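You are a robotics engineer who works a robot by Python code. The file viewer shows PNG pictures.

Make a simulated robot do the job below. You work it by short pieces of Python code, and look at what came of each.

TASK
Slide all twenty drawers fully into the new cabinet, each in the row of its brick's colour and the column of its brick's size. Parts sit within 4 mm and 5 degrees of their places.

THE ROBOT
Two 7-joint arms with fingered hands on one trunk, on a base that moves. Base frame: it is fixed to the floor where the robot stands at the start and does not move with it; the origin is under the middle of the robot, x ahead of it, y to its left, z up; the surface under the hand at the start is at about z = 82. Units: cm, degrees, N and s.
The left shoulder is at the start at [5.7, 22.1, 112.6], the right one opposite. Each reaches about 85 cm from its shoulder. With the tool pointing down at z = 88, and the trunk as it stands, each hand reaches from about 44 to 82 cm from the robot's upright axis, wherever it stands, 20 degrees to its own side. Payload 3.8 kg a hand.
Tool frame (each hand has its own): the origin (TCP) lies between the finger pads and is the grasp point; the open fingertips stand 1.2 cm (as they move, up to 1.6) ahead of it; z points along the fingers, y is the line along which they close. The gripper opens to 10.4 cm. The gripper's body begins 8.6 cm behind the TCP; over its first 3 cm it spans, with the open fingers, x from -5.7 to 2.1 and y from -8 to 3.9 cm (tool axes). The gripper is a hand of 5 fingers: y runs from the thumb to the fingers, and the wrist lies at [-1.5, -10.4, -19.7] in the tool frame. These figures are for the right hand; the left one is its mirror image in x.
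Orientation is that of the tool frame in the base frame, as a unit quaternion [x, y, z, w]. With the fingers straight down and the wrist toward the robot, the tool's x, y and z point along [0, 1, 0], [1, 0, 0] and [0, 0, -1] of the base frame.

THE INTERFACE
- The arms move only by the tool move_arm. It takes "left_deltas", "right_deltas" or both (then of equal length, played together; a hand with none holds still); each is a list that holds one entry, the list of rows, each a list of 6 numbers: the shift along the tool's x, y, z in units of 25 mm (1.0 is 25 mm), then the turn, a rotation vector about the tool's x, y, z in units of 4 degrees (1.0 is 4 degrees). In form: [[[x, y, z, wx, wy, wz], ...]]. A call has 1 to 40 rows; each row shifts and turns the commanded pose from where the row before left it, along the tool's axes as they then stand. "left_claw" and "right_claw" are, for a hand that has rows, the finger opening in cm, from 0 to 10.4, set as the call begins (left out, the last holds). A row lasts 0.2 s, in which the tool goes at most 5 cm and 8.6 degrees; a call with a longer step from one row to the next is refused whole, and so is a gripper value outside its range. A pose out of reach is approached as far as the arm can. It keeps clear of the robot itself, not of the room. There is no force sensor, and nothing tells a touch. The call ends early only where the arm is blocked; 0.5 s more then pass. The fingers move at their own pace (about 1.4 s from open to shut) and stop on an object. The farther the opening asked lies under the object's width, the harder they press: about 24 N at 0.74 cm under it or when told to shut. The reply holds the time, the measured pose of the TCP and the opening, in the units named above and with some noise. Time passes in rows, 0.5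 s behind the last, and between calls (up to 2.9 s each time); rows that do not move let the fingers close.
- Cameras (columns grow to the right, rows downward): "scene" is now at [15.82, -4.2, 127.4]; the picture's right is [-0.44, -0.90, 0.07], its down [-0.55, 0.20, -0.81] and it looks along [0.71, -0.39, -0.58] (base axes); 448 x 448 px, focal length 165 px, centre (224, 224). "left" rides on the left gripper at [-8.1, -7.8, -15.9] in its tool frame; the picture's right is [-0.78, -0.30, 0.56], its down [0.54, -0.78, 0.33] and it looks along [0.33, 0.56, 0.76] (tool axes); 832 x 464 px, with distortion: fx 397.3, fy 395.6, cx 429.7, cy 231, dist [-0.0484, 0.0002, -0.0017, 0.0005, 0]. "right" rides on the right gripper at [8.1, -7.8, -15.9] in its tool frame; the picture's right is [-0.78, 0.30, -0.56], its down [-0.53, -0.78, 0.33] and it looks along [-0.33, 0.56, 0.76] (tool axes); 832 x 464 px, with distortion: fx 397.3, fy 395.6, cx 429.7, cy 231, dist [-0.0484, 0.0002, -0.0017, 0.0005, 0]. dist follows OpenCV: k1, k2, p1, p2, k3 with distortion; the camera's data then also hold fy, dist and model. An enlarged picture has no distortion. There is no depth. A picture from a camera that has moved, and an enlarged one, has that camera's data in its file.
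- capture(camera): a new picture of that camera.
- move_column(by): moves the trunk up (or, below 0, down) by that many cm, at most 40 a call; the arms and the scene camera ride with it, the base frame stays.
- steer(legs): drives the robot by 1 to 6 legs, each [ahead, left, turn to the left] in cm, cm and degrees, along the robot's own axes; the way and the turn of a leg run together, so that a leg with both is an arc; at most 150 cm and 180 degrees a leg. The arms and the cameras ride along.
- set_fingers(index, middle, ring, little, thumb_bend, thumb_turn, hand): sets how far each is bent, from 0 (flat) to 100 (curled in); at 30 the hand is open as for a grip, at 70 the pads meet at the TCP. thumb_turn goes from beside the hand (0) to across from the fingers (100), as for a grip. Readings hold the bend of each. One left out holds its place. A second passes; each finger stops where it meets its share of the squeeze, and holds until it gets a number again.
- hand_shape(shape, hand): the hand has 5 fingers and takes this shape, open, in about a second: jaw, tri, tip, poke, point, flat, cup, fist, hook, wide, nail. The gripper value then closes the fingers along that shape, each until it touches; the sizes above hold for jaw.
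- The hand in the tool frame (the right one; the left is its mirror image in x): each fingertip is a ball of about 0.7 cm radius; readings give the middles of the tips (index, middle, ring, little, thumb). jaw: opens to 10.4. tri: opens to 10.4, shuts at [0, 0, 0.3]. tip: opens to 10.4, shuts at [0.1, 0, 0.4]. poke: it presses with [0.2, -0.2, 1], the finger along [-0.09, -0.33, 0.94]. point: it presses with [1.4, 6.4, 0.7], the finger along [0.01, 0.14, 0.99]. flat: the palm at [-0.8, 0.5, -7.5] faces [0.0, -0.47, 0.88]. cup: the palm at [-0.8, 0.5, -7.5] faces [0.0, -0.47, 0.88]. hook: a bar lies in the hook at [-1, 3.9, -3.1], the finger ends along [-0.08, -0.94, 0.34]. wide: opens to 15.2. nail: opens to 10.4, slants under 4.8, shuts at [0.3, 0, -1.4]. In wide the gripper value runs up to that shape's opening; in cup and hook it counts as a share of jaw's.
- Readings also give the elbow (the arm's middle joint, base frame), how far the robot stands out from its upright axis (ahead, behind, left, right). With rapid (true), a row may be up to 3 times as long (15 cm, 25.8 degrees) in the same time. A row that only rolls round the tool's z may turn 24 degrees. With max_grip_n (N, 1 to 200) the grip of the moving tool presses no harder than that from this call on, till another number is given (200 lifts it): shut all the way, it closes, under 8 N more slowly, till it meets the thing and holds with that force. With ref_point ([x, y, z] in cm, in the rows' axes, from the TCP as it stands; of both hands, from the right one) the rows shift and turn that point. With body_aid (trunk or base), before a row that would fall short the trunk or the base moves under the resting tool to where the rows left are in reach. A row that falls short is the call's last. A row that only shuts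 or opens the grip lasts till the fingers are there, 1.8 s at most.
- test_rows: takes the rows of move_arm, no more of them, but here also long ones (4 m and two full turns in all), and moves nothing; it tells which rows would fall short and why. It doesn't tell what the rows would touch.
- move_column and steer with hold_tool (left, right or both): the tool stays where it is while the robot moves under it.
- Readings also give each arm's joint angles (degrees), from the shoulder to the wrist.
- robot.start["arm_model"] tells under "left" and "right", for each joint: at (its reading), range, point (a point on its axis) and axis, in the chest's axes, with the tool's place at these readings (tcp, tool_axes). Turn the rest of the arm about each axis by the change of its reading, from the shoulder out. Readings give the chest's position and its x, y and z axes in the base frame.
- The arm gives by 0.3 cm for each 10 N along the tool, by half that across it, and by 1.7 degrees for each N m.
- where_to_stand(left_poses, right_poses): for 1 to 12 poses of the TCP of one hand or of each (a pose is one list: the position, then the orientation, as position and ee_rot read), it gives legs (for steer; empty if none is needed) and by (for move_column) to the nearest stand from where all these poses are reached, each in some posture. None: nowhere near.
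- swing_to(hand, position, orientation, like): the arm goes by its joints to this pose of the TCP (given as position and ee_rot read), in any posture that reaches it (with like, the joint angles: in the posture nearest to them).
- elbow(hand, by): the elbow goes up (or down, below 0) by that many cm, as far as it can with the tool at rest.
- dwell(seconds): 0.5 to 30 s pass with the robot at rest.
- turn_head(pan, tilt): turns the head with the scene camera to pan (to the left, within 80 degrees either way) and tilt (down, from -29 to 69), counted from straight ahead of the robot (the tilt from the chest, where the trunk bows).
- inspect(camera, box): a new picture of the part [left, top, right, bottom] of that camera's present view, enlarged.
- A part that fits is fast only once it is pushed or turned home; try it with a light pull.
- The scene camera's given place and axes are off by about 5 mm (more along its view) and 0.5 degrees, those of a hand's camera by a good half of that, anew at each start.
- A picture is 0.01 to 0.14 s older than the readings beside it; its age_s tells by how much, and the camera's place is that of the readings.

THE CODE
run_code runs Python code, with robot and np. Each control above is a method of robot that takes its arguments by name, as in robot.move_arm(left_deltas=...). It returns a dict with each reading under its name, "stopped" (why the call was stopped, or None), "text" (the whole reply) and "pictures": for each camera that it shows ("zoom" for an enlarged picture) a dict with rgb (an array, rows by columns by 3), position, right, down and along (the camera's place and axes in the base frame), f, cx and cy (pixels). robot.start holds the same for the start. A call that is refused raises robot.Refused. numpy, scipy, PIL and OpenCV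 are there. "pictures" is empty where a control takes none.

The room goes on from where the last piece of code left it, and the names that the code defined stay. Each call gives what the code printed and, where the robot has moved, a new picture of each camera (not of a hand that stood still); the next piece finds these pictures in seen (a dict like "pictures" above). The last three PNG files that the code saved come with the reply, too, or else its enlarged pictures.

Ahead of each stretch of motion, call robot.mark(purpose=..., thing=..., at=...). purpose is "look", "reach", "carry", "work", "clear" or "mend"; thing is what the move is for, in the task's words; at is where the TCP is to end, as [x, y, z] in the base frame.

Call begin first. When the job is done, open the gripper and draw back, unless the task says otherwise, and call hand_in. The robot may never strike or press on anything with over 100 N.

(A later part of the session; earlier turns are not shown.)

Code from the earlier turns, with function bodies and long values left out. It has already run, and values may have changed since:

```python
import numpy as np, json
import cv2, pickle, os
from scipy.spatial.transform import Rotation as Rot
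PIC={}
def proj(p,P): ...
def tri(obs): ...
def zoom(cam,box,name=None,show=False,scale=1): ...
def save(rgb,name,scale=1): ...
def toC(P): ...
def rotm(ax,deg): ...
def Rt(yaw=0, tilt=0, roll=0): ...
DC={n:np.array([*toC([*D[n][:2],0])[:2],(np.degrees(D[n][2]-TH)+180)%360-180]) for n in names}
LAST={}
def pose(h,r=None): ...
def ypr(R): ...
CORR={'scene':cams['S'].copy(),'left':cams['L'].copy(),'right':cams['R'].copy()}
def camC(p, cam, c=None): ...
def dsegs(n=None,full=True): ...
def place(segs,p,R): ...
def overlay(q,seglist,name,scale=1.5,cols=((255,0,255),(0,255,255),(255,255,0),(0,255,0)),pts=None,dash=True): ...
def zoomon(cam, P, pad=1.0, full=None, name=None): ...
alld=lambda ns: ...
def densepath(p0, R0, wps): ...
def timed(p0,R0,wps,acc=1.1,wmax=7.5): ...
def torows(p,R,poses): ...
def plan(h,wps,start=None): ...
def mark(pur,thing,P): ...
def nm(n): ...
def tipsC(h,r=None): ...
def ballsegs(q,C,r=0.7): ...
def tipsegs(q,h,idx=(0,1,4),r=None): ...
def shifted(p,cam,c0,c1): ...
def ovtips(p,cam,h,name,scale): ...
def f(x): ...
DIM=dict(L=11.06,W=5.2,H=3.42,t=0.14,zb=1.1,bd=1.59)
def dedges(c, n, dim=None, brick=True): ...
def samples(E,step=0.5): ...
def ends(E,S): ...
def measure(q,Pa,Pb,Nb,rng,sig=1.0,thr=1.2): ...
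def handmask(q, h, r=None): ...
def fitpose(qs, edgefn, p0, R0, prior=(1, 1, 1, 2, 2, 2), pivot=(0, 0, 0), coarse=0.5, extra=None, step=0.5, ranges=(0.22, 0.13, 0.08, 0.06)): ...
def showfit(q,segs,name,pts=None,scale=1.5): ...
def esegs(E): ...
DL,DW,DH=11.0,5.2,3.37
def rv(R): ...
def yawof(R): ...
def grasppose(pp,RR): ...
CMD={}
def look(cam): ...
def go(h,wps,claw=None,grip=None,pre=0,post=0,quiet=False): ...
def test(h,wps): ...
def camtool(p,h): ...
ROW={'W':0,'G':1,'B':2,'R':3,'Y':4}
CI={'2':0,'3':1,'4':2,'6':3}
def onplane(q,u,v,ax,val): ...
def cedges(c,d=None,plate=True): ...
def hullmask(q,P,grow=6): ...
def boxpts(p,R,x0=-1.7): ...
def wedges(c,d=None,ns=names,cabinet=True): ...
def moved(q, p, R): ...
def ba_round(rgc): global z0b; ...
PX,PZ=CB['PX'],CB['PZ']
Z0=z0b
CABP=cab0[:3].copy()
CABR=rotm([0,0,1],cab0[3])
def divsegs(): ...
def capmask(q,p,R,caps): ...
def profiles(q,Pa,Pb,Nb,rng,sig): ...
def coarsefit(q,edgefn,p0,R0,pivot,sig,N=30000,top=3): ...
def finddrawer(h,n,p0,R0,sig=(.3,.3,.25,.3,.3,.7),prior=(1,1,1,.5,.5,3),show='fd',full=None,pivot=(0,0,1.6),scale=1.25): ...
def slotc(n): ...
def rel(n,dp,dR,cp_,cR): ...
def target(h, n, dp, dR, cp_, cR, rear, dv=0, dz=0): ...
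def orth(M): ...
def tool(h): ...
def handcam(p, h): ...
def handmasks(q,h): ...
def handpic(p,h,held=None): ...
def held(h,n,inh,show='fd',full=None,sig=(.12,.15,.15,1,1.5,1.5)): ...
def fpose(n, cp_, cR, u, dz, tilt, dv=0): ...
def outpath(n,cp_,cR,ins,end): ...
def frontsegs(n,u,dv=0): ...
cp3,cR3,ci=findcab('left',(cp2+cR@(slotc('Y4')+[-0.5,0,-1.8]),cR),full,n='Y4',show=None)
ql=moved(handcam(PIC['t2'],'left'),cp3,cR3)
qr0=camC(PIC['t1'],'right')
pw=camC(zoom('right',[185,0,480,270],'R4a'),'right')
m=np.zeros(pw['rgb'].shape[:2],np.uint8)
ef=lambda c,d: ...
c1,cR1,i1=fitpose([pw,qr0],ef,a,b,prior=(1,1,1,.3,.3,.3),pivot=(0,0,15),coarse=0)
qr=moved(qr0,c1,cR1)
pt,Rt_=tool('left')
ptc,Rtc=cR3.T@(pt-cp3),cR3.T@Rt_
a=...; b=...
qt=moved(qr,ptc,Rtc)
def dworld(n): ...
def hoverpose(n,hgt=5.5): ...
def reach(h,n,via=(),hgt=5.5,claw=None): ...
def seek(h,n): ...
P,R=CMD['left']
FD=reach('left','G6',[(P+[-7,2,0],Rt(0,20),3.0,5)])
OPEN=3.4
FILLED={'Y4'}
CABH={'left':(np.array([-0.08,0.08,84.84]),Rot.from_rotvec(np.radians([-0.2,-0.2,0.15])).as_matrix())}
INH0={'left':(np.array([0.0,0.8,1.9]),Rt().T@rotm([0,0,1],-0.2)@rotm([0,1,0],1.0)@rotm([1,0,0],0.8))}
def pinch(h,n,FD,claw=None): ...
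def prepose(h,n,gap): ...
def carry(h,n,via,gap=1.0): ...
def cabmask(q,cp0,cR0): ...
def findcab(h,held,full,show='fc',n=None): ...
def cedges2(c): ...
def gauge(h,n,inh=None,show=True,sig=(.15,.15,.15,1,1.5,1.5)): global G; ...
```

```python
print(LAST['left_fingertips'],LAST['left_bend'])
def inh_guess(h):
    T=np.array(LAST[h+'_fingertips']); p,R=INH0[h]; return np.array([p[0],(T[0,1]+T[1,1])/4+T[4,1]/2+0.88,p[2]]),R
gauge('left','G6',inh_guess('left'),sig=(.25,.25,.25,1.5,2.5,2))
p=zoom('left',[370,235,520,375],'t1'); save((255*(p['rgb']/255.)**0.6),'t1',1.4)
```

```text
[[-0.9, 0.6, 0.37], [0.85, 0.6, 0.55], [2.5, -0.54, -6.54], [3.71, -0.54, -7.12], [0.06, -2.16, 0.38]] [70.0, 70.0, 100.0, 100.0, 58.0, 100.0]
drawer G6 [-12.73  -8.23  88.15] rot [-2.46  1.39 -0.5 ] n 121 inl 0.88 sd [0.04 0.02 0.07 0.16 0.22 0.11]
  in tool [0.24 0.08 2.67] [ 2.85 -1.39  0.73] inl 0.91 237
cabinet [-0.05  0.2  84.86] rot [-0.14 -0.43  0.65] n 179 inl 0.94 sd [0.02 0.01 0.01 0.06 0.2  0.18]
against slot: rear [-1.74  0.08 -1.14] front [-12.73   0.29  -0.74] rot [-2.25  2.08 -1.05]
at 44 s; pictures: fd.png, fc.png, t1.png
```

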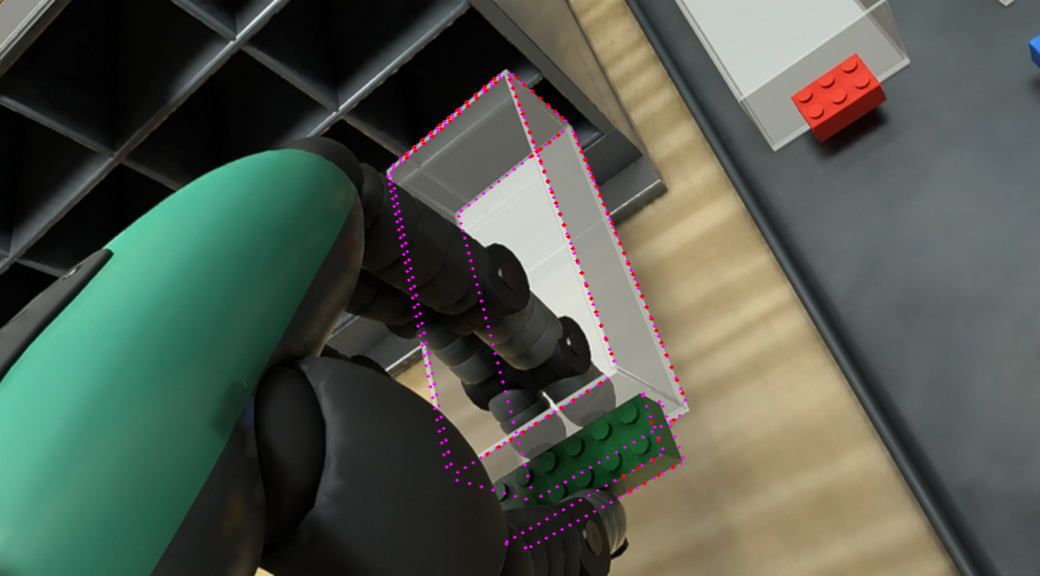

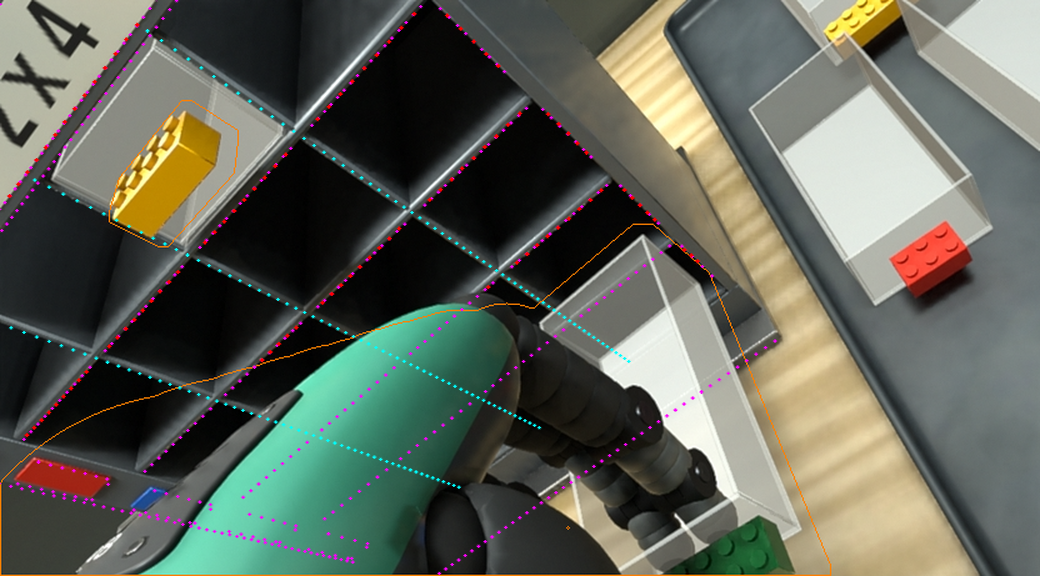

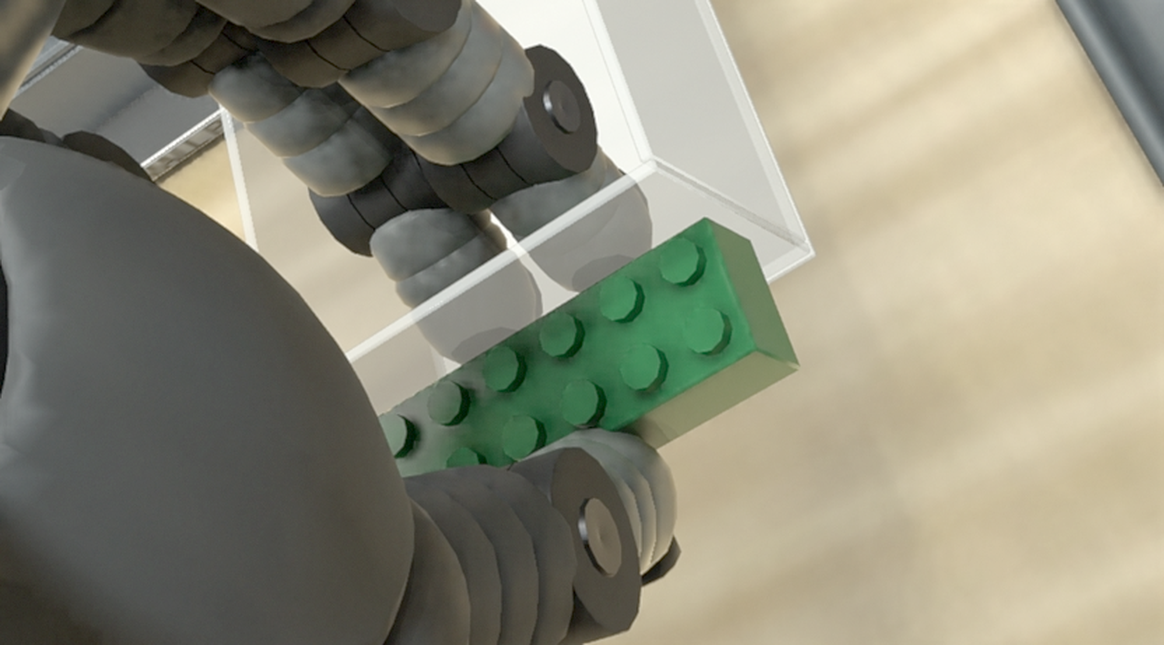

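```python
def aim(rear,dv=0,dz=0): return target(G['h'],G['n'],G['dp'],G['dR'],G['c'],G['cR'],rear,dv,dz)
P,R=aim(-0.4); print(ypr(R))
go('left',[(P,R,0.8)])
gauge('left','G6',G['inh'],sig=(.1,.1,.1,.7,.7,.7));
```

```text
[1.35 3.29 1.23]
left 3 rows at [-11.84  -8.8   91.47] ypr [1.36 3.61 1.52] err [-0.22 -0.04 -0.15] [ 0.3  -0.31  0.03] w 0.85 q [60.9, 5.5, -84.4, 81.0, 19.1, -80.3, 80.3]
drawer G6 [-11.36  -8.47  88.99] rot [-0.3  -0.58  3.09] n 123 inl 0.91 sd [0.04 0.02 0.06 0.16 0.16 0.1 ]
  in tool [0.22 0.09 2.62] [ 2.8  -1.41 -1.77] inl 0.9 243
cabinet [-0.02  0.15 84.88] rot [-0.26 -0.21  0.68] n 194 inl 0.9 sd [0.02 0.01 0.01 0.06 0.17 0.2 ]
against slot: rear [-0.47  0.5   0.03] front [-11.46   0.02  -0.03] rot [ 0.04 -0.31  2.46]
at 45 s; pictures: scene, left, fd.png, fc.png
```

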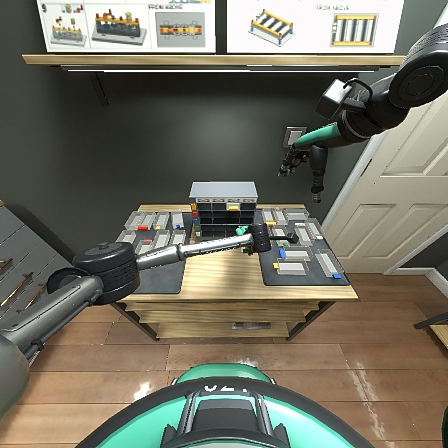

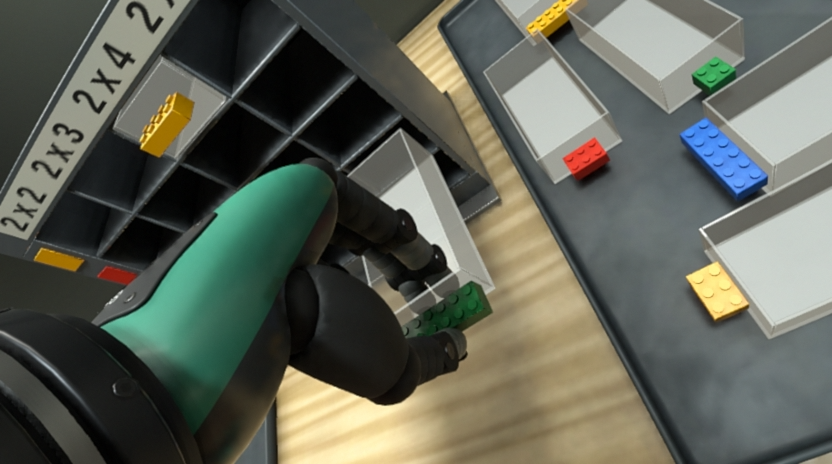

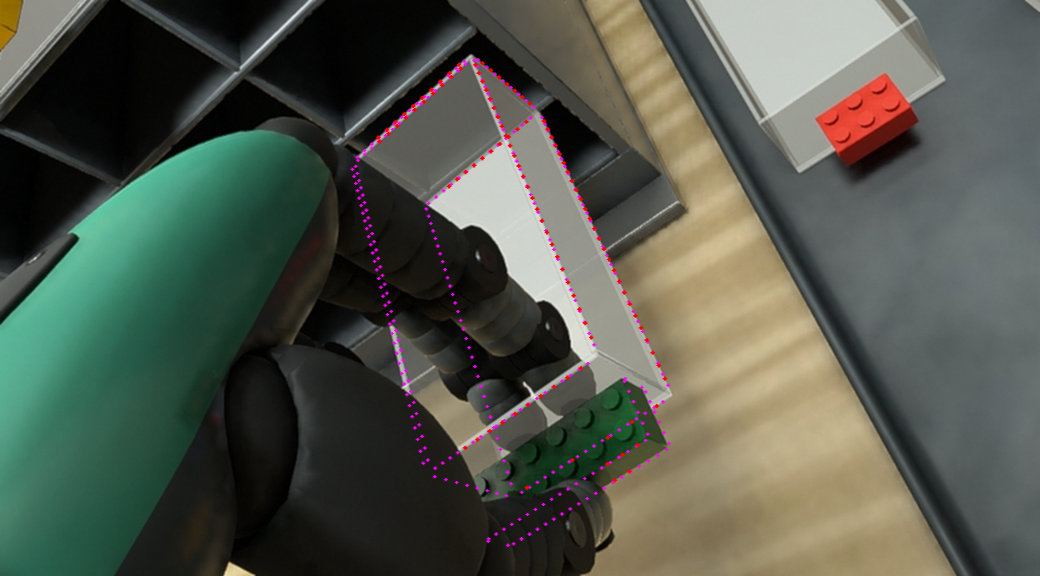

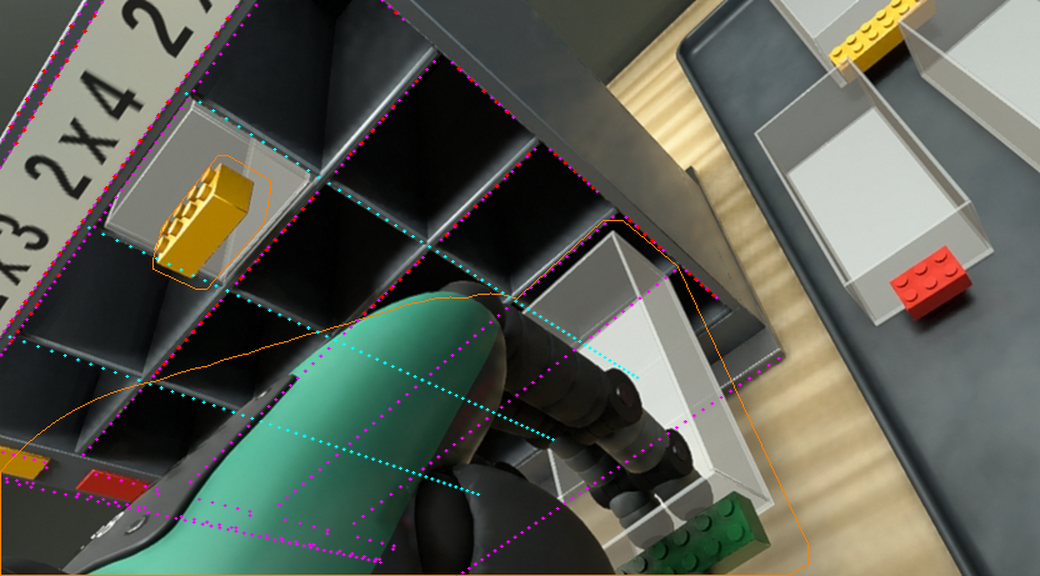

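```python
print(LAST['left_fingertips'],LAST['left_bend'])
P,R=aim(-0.3); print(ypr(R))
go('left',[(P,R,0.5)]); print(LAST['left_fingertips'],LAST['left_bend'])
gauge('left','G6',G['inh'],sig=(.1,.1,.1,.7,.7,1.2));
```

```text
[[-0.82, 0.66, 0.47], [0.87, 0.58, 0.42], [2.58, -0.45, -6.6], [3.71, -0.54, -7.12], [0.04, -2.19, 0.3]] [70.0, 70.0, 100.0, 100.0, 59.0, 100.0]
[-1.11  2.99  1.2 ]
left 2 rows at [-11.66  -8.88  91.54] ypr [-0.92  2.94  1.47] err [-0.19 -0.11 -0.12] [0.27 0.05 0.21] w 0.85 q [61.2, 6.1, -84.2, 81.1, 20.3, -78.5, 77.9]
[[-0.82, 0.66, 0.47], [0.87, 0.58, 0.42], [2.58, -0.45, -6.6], [3.71, -0.54, -7.12], [0.04, -2.19, 0.3]] [70.0, 70.0, 100.0, 100.0, 59.0, 100.0]
drawer G6 [-11.22  -8.5   89.03] rot [-0.36 -0.3   0.63] n 121 inl 0.89 sd [0.04 0.02 0.06 0.16 0.17 0.11]
  in tool [0.22 0.1  2.63] [ 2.73 -1.44 -1.74] inl 0.9 241
cabinet [-0.01  0.12 84.89] rot [-0.34 -0.48  0.62] n 178 inl 0.84 sd [0.04 0.02 0.01 0.06 0.23 0.24]
against slot: rear [-0.27  0.02 -0.03] front [-11.27   0.01   0.01] rot [0.05 0.21 0.04]
at 46 s; pictures: scene, fd.png, fc.png
```

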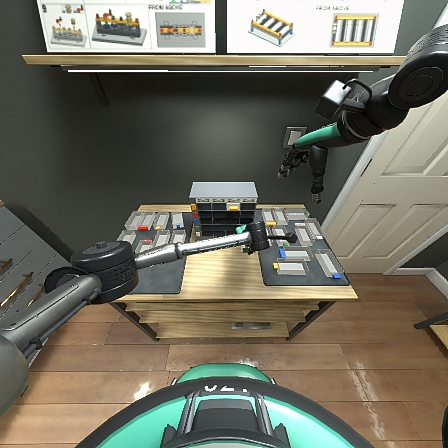

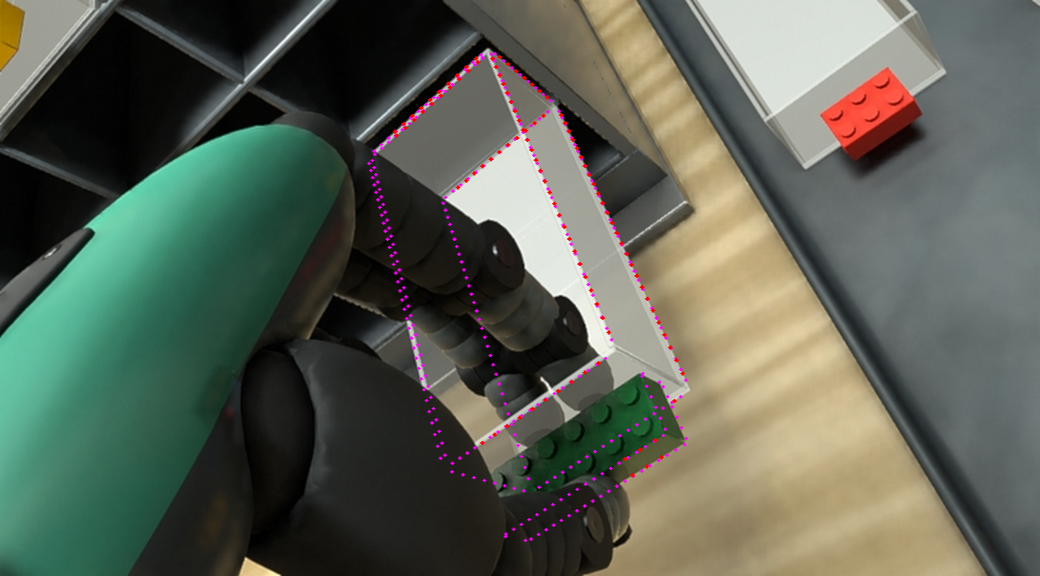

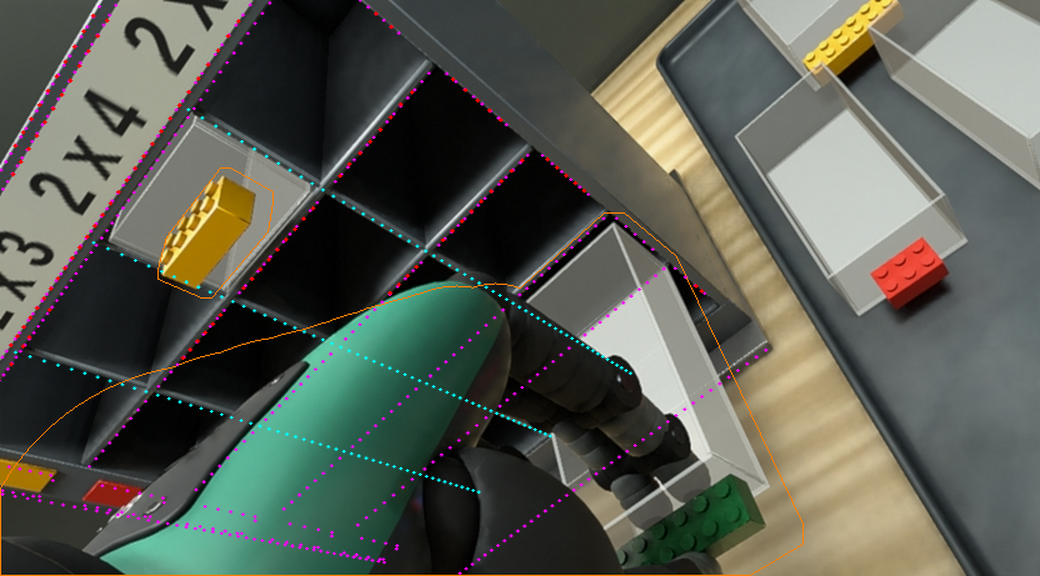

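```python
def enter(depth=0.8):
    h,n=G['h'],G['n']; r0=G['rear'][0]
    e0=pose(h)[0]-CMD[h][0]
    w=[(*aim(max(r0+0.1,-0.3),dz=0.02),0.5),(*aim(depth,dz=0.02),0.4)]; fin=[aim(x) for x in (depth,DL)]
    if not go(h,w,quiet=True): return False
    e=pose(h)[0]-CMD[h][0]; full,_=look(h); p,R=tool(h); dp0,dR0=p+R@G['inh'][0],R@G['inh'][1]
    c,cR,ci=findcab(h,(dp0,dR0),full,n=n,show=None)
    q=handpic(zoomon(h,place(dsegs(n),dp0,dR0),1.15,full),h)
    ef=lambda cc,d:[(a,b,N,k) for a,b,N,k in clipedges(dedges(cc,n,d),DL-depth-1.0)]
    a,b=coarsefit(q,ef,dp0,dR0,(0,0,1.6),(.08,.12,.08,.4,.6,.6),N=8000)
    dp,dR,inf=fitpose([q],ef,a,b,prior=(.1,.1,.1,.5,.5,.5),coarse=0,pivot=(0,0,1.6),ranges=(0.1,0.06),step=0.4)
    print('entered: reading err',e,'(before',e0,') inl',round(inf['inl'],2)); r=rel(n,dp,dR,c,cR)
    q2=dict(q);q2['mask']=None; showfit(q2,[place(esegs(ef(dR.T@(q['position']-dp),DIM)),dp,dR)],'fe',inf['pts'][0],1.1)
    G.update(fin=fin,depth=depth,c2=c,cR2=cR)
    return abs(r[0][0]-depth)<0.3 and abs(r[0][1])<0.3 and abs(r[0][2])<0.35
def clipedges(E,xmax):
    out=[]
    for a,b,N,k in E:
        if a[0]>xmax and b[0]>xmax: continue
        if a[0]>xmax: a,b=b,a
        if b[0]>xmax: b=a+(b-a)*(xmax-a[0])/(b[0]-a[0])
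        out.append((a,b,N,k))
    return out
def insdepth(n):
    up=lambda k:any(CI[f[1]]==CI[n[1]] and ROW[f[0]]==ROW[n[0]]+k for f in FILLED)
    return (3.9 if up(1) else 4.8 if up(2) else 5.4)+(G['inh'][0][1]-0.8)
def slide():
    h,n=G['h'],G['n']; ins=insdepth(n); (Pa,R),(Pb,_)=G['fin']; P=Pa+(Pb-Pa)*(ins-G['depth'])/(DL-G['depth'])
    G['ins']=ins; return go(h,[(P+[0,0,-0.04],R,1.3)])
if enter(): slide()
```

```text
cabinet [-0.05  0.13 84.82] rot [-0.38 -0.25  0.57] n 175 inl 0.86 sd [0.03 0.02 0.01 0.06 0.22 0.25]
entered: reading err [-0.12 -0.18  0.02] (before [-0.19 -0.11 -0.12] ) inl 0.89
against slot: rear [ 0.84 -0.01  0.02] front [-10.16  -0.01   0.01] rot [-0.07 -0.05 -0.02]
left 4 rows at [-6.54 -8.74 91.47] ypr [-1.02  3.51  1.5 ] err [-0.03 -0.01 -0.18] [ 0.34 -0.32  0.15] w 0.86 q [62.9, 2.2, -81.9, 68.5, 21.9, -71.5, 72.3]
at 48 s; pictures: scene, left, fe.png
```

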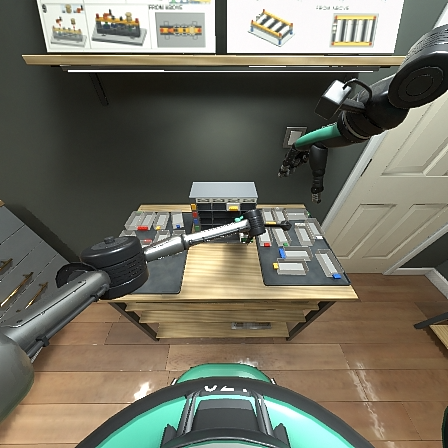

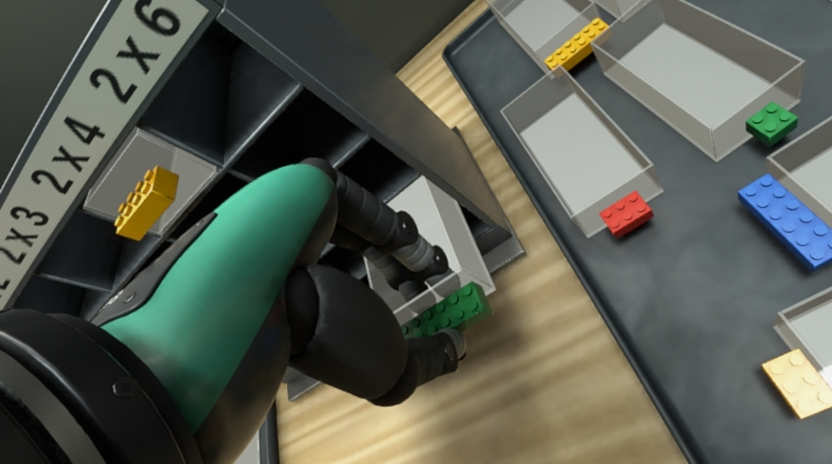

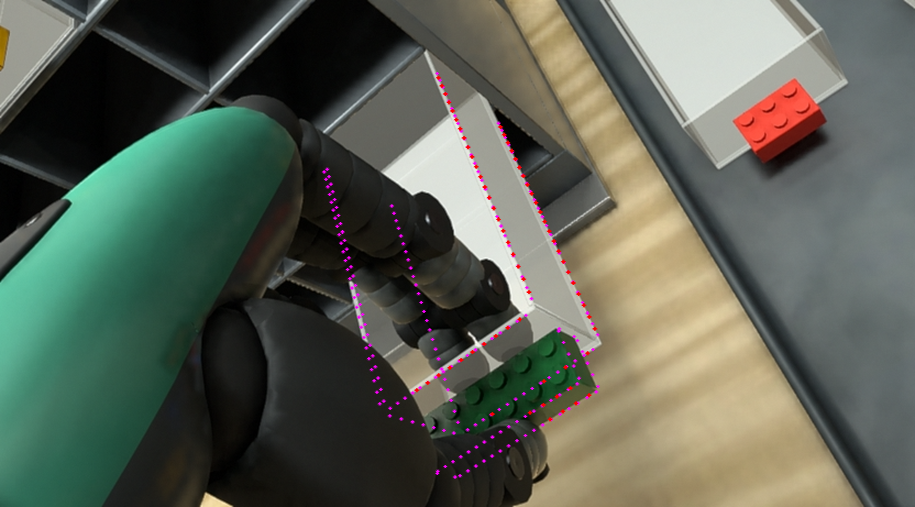

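```python
FT=np.array([0,2.33,0.36]); TILT=41
def outpath(n,cp_,cR,ins,uend,tilt=TILT):
    uf=ins-DL; drop=min(0.55,max(0,(6.6-ins))*0.25)
    f=lambda u,dz,t:fpose(n,cp_,cR,u,dz,t)
    return [(*f(uf+1.25,3.3,12),1.6,0.8),(*f(uf-3.4,3.3,tilt-6),2.2,1.3),(*f(uf-3.5,0.2-drop,tilt),1.8,0.6),(*f(uf-2.2,0.2-drop,tilt),0.9,0.3),(*f(uf-0.6,0.3,tilt),1.1,0.5),(*f(uend-1.0,0.3,tilt),1.3,0.3),(*f(uend,0.3,tilt),0.45)]
def depthof(h,n,show='fh'):
    # how far the drawer's front stands inside the cabinet's face
    full,_=look(h); c0,R0=CABH[h]
    c,cR,ci=findcab(h,(c0+R0@(slotc(n)+[-0.8,0,-1.8]),R0),full,n=n,show=None)
    pz=zoomon(h,(slotc(n)+np.array([[x,y,z] for x in(-1.6,0) for y in(-3,3) for z in(-2,2)]))@cR.T+c,1.1,full); q=handpic(pz,h); q['ytip']=-9
    s=-1 if h=='left' else 1; w=int(n[1])*0.4-0.02; A=np.array; zb=DIM['zb']; W=DW/2
    E=[(A([0,-W+.2,DH]),A([0,W-.2,DH]),None,'rim'),(A([0,s*W,.3]),A([0,s*W,DH-.3]),None,'v'),(A([0,s*w,zb+.1]),A([0,s*w,zb+.86]),None,'b'),(A([-1.5,s*w,zb]),A([-.1,s*w,zb]),None,'b'),(A([-1.5,s*w,zb+.96]),A([-.1,s*w,zb+.96]),None,'b'),(A([-1.59,s*w,zb+.1]),A([-1.59,s*w,zb+.86]),None,'b')]
    S=samples(E,0.3); a,b=ends(E,S); best=[]
    for u in np.arange(-1.6,0.5,0.04):
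        for dv in (-.1,-.05,0,.05,.1):
            o=slotc(n)+[u,dv,-1.8]; mid,nr,off,gs,ok=profiles(q,(a+o)@cR.T+c,(b+o)@cR.T+c,0*a,1,1.6)
            best.append((np.sqrt(gs[ok][:,len(off)//2]).sum()/(ok.sum()+3),u,dv,ok.sum()))
    sc,u,dv,k=max(best); print('front at u=%.2f dv=%.2f score %.2f n %d'%(u,dv,sc,k))
    pt,R=tool(h); print('  tip centre',cR.T@(pt+R@FT-c)-slotc(n),'reading err',pose(h)[0]-pt,LAST[h+'_fingertips'][:2])
    if show: overlay(q,[place(place(esegs(E),slotc(n)+[u,dv,-1.8],np.eye(3)),c,cR),place(divsegs(),c,cR)],show,1.25)
    return u,c,cR
def pushin(uend):
    h,n=G['h'],G['n']; w=outpath(n,G['c2'],G['cR2'],G['ins'],uend)
    if not test(h,w): return False
    mark('work',nm(n)+': let go and push it home',w[-1][0]); return go(h,w,claw=OPEN,pre=2)
if pushin(-3.2): u_,c_,cR_=depthof('left','G6')
```

```text
left 16 rows at [-5.19 -8.5  89.37] ypr [ 0.49 41.31 -0.12] err [-0.02 -0.08 -0.15] [ 0.29 -0.06 -0.16] w 3.56 q [56.6, 2.2, -100.6, 68.2, -24.4, -72.9, 109.6]
cabinet [-0.23  0.07 85.02] rot [-0.57  1.05  0.25] n 281 inl 0.81 sd [0.02 0.01 0.01 0.04 0.11 0.09]
front at u=0.20 dv=-0.05 score 2.44 n 31
  tip centre [-3.1   0.02 -0.23] reading err [-0.02 -0.08 -0.15] [[-0.84, 2.32, 0.46], [0.95, 2.43, 0.43]]
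at 53 s; pictures: scene, left, fh.png
```

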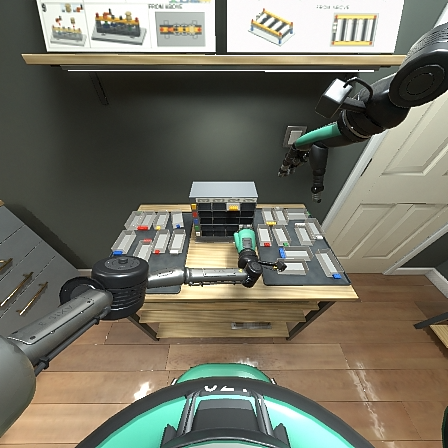

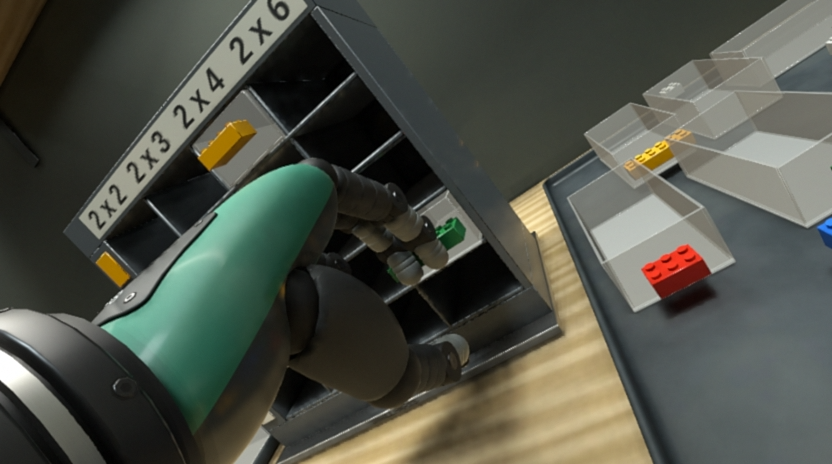

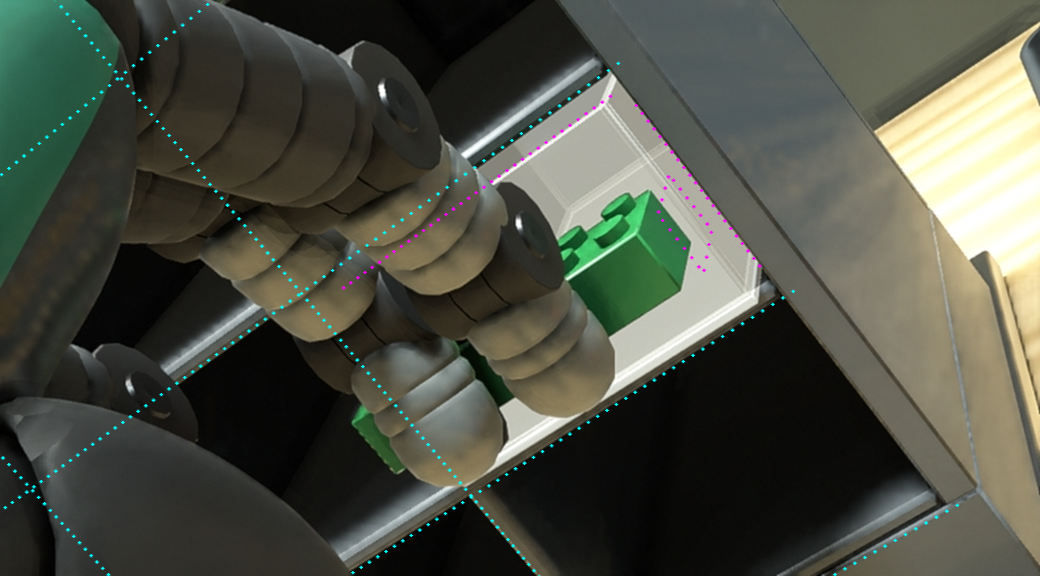

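```python
fr,_=look('right'); fs,_=look('scene')
pw=camC(zoom('right',[185,0,480,270],'R4a'),'right')
def armmask(q,h):
    p,R=tool(h); s=-1 if h=='left' else 1; E=toC(LAST[h+'_elbow']); El=R.T@(E-p); Wr=np.array([-1.5*s,-10.4,-19.7]); T=np.array(LAST[h+'_fingertips'])
    caps=[(T[0],[T[0,0],4.2,-3.4],1.0,1.4),(T[1],[T[1,0],5,-3.4],1.0,1.4),([0,4,-3.4],[-0.5*s,2.5,-8],2.4,2.4),([-3.5*s,1,-4],[-4*s,1,-8],2,2.2),([-1.5*s,1,-8.5],[-1.5*s,-7,-15],4.2,4.2),([-1.5*s,-7,-15],Wr,4.4,5.6),(Wr,Wr+(El-Wr)*0.4,5.6,4),(Wr+(El-Wr)*0.4,El,4,6),(T[4],[0,-4.4,-3],1.1,1.6),([0,-4.4,-3],[0,-3,-9],1.8,2.2),([0,-7.5,-16],[8.1*s,-8.3,-17],1.5,2.0),([8.1*s,-8.3,-17],[8.1*s,-8.3,-17],3,3)]
    return capmask(q,p,R,caps)
def fitcabfrom(qs,p0,R0,sig=.3):
    ef=lambda c,d:cedges2(c); a,b=coarsefit(qs[0],ef,p0,R0,(0,0,10),(sig,sig,sig,.15,.15,.15),N=10000)
    return fitpose(qs,ef,a,b,prior=(1,1,1,.3,.3,.3),pivot=(0,0,10),coarse=0,ranges=(0.15,0.1,0.08))
pw['mask']=armmask(pw,'left')|cabmask(pw,CABP,CABR)
c1,cR1,i1=fitcabfrom([pw],CABP,CABR); print(c1,rv(cR1),i1['inl'])
p=zoomon('right',slotc('G6')+CABP+np.array([[x,y,z] for x in(-3,0) for y in(-3,3) for z in(-2,2)]),1.3,fr); q=moved(camC(p,'right'),c1,cR1)
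overlay(q,[frontsegs('G6',0),frontsegs('G6',-0.6),divsegs()],'t1',1.4)
p=zoomon('scene',slotc('G6')+CABP+np.array([[x,y,z] for x in(-3,0) for y in(-7,7) for z in(-4,4)]),1.3,fs,'t2'); save(p['rgb'],'t2',1.6)
```

```text
[-0.53  0.   84.93] [ 0.28  0.12 -0.01] 0.8888888888888888
at 53 s; pictures: t1.png, t2.png
```

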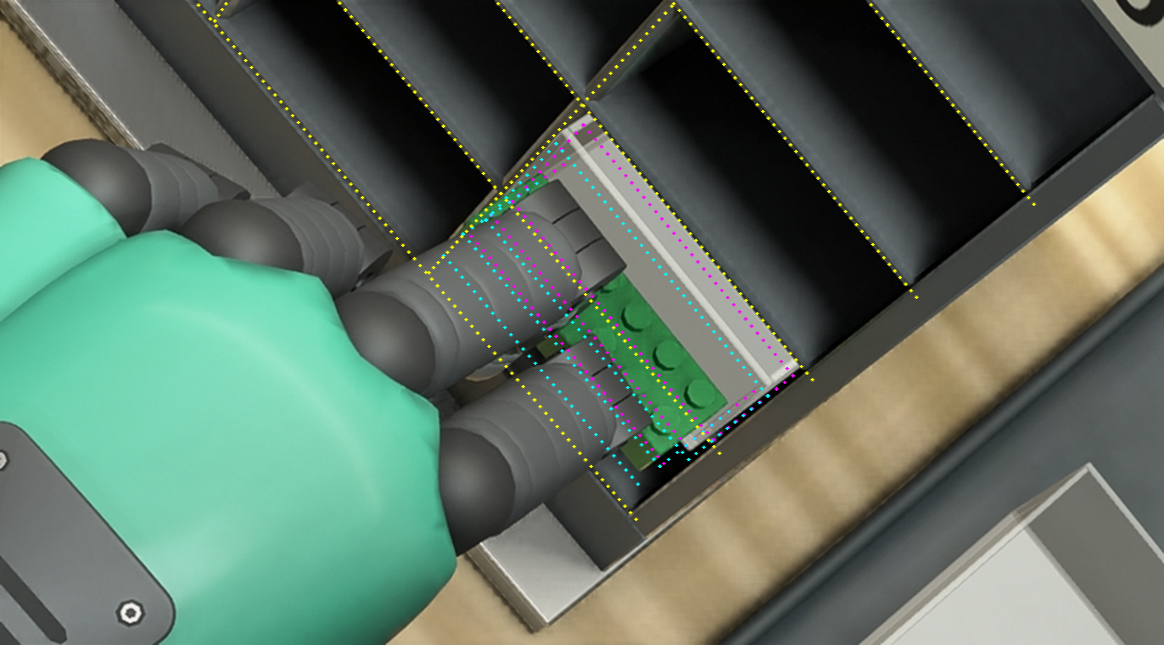

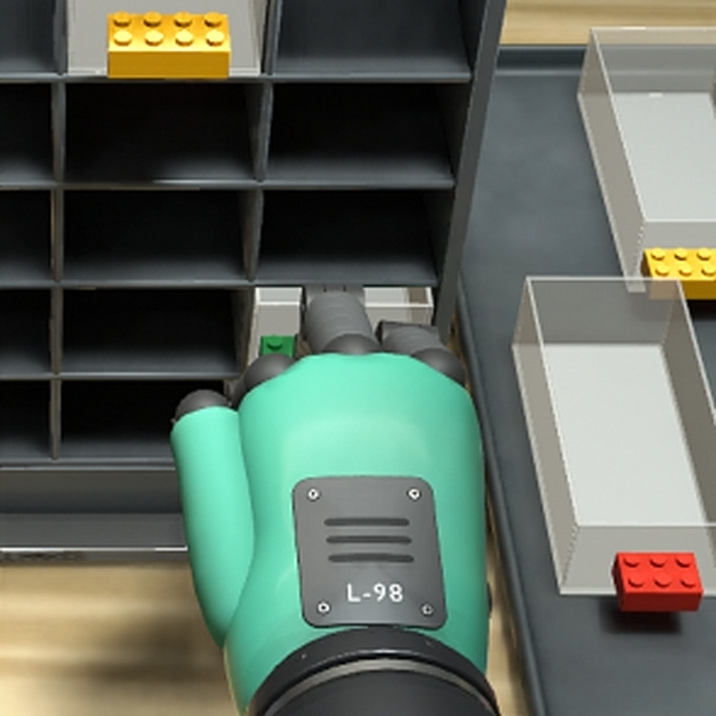

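```python
CORR['scene']=np.array([-0.3,0.05,0.3,0.1,0.1,-0.05])
CABS=[CABP.copy(),CABR.copy()]
def headcheck(ns,hs=('left',),show='fh',pad=(6,3.5)):
    fs,_=look('scene'); box=np.array([[u,v,z] for u in (0,11) for v in (14.5,-12.5) for z in (-3,22)])+CABP
    q=camC(zoomon('scene',box,1.03,fs),'scene'); q['mask']=cabmask(q,*CABS)
    for h in hs: q['mask']|=armmask(q,h)
    c,cR,inf=fitcabfrom([q],*CABS,sig=.2); CABS[:]=[c,cR]; out={}
    print('cabinet (head)',c,rv(cR),'inl',round(inf['inl'],2),inf['n'])
    for n in ns:
        qq=camC(zoomon('scene',(slotc(n)+np.array([[-1,y,z] for y in(-pad[0],pad[0]) for z in(-pad[1],pad[1])]))@cR.T+c,1.0,fs),'scene'); m=np.zeros(qq['rgb'].shape[:2],bool)
        for h in hs: m|=armmask(qq,h)
        qq['mask']=m if (n==ns[-1] and hs) else None
        # front rim: bright above, darker front face below
        A=np.array; E=[(A([0,-2.45,DH]),A([0,2.45,DH]),A([1.,0,0]),'rim')]; S=samples(E,0.3); a,b=ends(E,S); Nb=np.tile([1.,0,0],(len(a),1)); res_=[]
        for u in np.arange(-1.5,0.3,0.02):
            o=slotc(n)+[u,0,-1.8]; mid,nr,off,gs,ok=profiles(dict(qq,mask=None),(a+o)@cR.T+c,(b+o)@cR.T+c,Nb,1,0.8); g=gs[:,len(off)//2]
            res_.append((np.sort(g)[-6:].mean(),u))
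        sc,u=max(res_); out[n]=round(u,2); print(' ',n,'front at u=%.2f (edge %.1f)'%(u,sc))
        if show and n==ns[-1]: overlay(qq,[place(frontsegs(n,u)[:1],c,cR),place(divsegs(),c,cR)],show,1.6)
    return out
headcheck(['G6'],show=None)
P,R=CMD['left']; go('left',[(P+G['cR2']@[0.47,0,0],R,0.3)]); FILLED.add('G6')
headcheck(['Y4','G6'])
```

```text
cabinet (head) [-0.41  0.1  84.74] [ 0.03 -0.17  0.21] inl 0.94 542
  G6 front at u=-0.48 (edge 27.8)
left 2 rows at [-4.87 -8.58 89.54] ypr [ 0.45 41.37 -0.  ] err [-0.17 -0.16  0.01] [ 0.38 -0.12 -0.12] w 3.56 q [56.8, 1.8, -100.3, 67.0, -24.4, -72.1, 109.7]
cabinet (head) [-0.42  0.1  84.73] [ 0.03 -0.13  0.18] inl 0.93 535
  Y4 front at u=0.04 (edge 28.2)
  G6 front at u=0.04 (edge 20.1)
at 54 s; pictures: scene, left, fh.png
```

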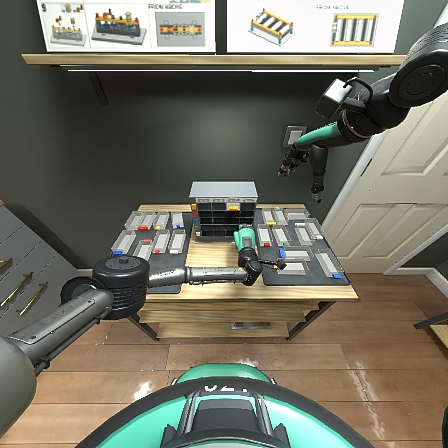

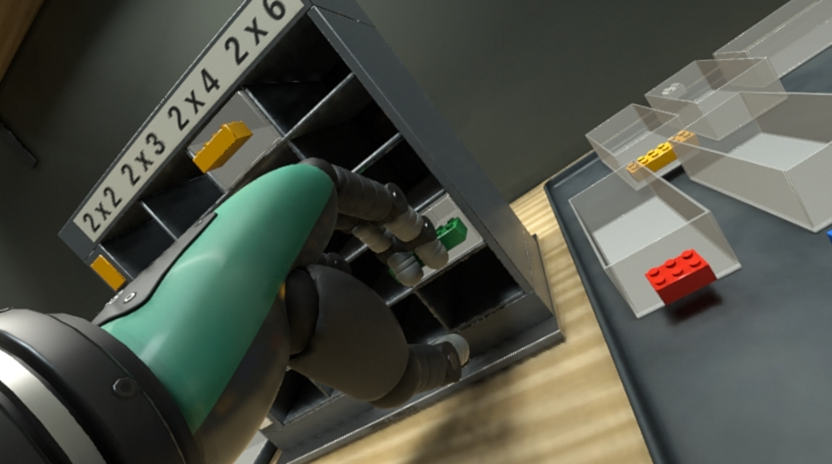

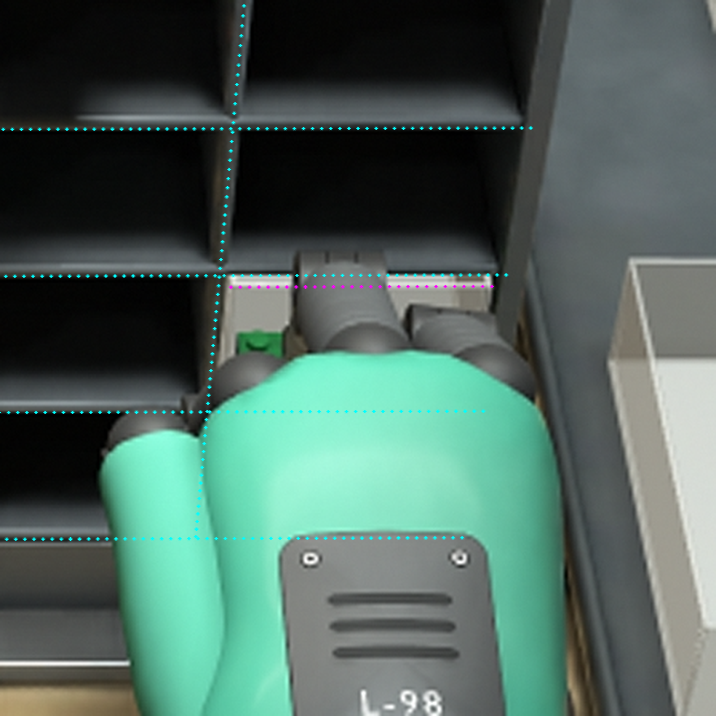

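```python
UEND=-2.77
def carry(h,n,via,gap=0.9):
    P,R=prepose(h,n,gap); w=list(via)+[(P+[-2.4,0,0],R,3.5,2.2),(P,R,1.2)]
    if not test(h,w): return False
    mark('carry',nm(n),P+[6,0,0]); return go(h,w)
def leave(h,n):
    # way from the push pose round to the drawer n on the hand's tray
    P,R=CMD[h]; H_,RH=hoverpose(n); s=1 if h=='left' else -1
    w=[(np.array([-13.,P[1],max(P[2],91)]),Rt(0,28),2.6,5)]
    if H_[0]>-11: w.append((np.array([-13.5,s*19.5 if abs(H_[1])>21 else H_[1],max(91,min(P[2],94))]),Rt(0,4),3.8,7))
    return w
def toslot(h,n):
    P0,R0=CMD[h]; P,R=prepose(h,n,0.9); s=1 if h=='left' else -1; zt=P0[2]+5.5
    w=[(np.array([P0[0],P0[1],zt]),R0,1.8,1.3)]
    if P0[0]>-14: w.append((np.array([-16.0,s*max(19.5,min(abs(P0[1]),abs(P0[1])*0.5+9)),max(zt,min(P[2],95))]),R,3.6,5))
    if P[2]<zt: w.append((np.array([-16.0,s*13,zt]),R,3.6,5))
    return w
def pick(h,n,FD,via=None):
    if FD is None or not pinch(h,n,FD): print('PINCH FAILED'); return
    if carry(h,n,via or toslot(h,n)): return gauge(h,n,inh_guess(h),sig=(.2,.2,.25,1.2,2,2))
FD=reach('left','W4',leave('left','W4'))
pick('left','W4',FD);
```

```text
left 14 rows at [-8.3  22.28 89.8 ] ypr [-0.63  0.13  0.19] err [-0.03 -0.    0.2 ] [ 0.19 -0.13  0.2 ] w 3.51 q [67.1, 53.9, -90.2, 98.3, 37.4, -50.7, 64.0]
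drawer W4 [-7.11 22.3  82.02] rot [ 0.   -0.24 -1.01] n 155 inl 0.99 sd [0.02 0.01 0.03 0.13 0.11 0.08]
   moved by [ 0.38  0.02 -0.16] -0.2
pinch width 1.6 [-0.94, 1.35, 0.35] [0.92, 1.31, 0.39] [0.04, -1.63, 0.3]
left 15 rows at [-12.84  -2.87  86.85] ypr [ 0.11  1.1  -0.62] err [-0.03 -0.11 -0.12] [ 0.38  0.1  -0.25] w 1.39 q [61.6, 17.5, -91.3, 88.4, 22.6, -71.5, 84.5]
drawer W4 [-12.01  -2.81  85.04] rot [-0.12  0.24  1.25] n 135 inl 0.93 sd [0.02 0.02 0.04 0.14 0.12 0.09]
  in tool [-0.01  0.76  1.96] [ 1.42  0.94 -0.89] inl 0.94 270
cabinet [-0.12  0.18 84.86] rot [-0.75  0.4  -0.23] n 172 inl 0.95 sd [0.02 0.01 0.02 0.09 0.23 0.22]
against slot: rear [-0.89  0.07 -0.19] front [-11.88  -0.21  -0.23] rot [ 0.67 -0.18  1.48]
at 63 s; pictures: scene, left, fd.png, fc.png
```

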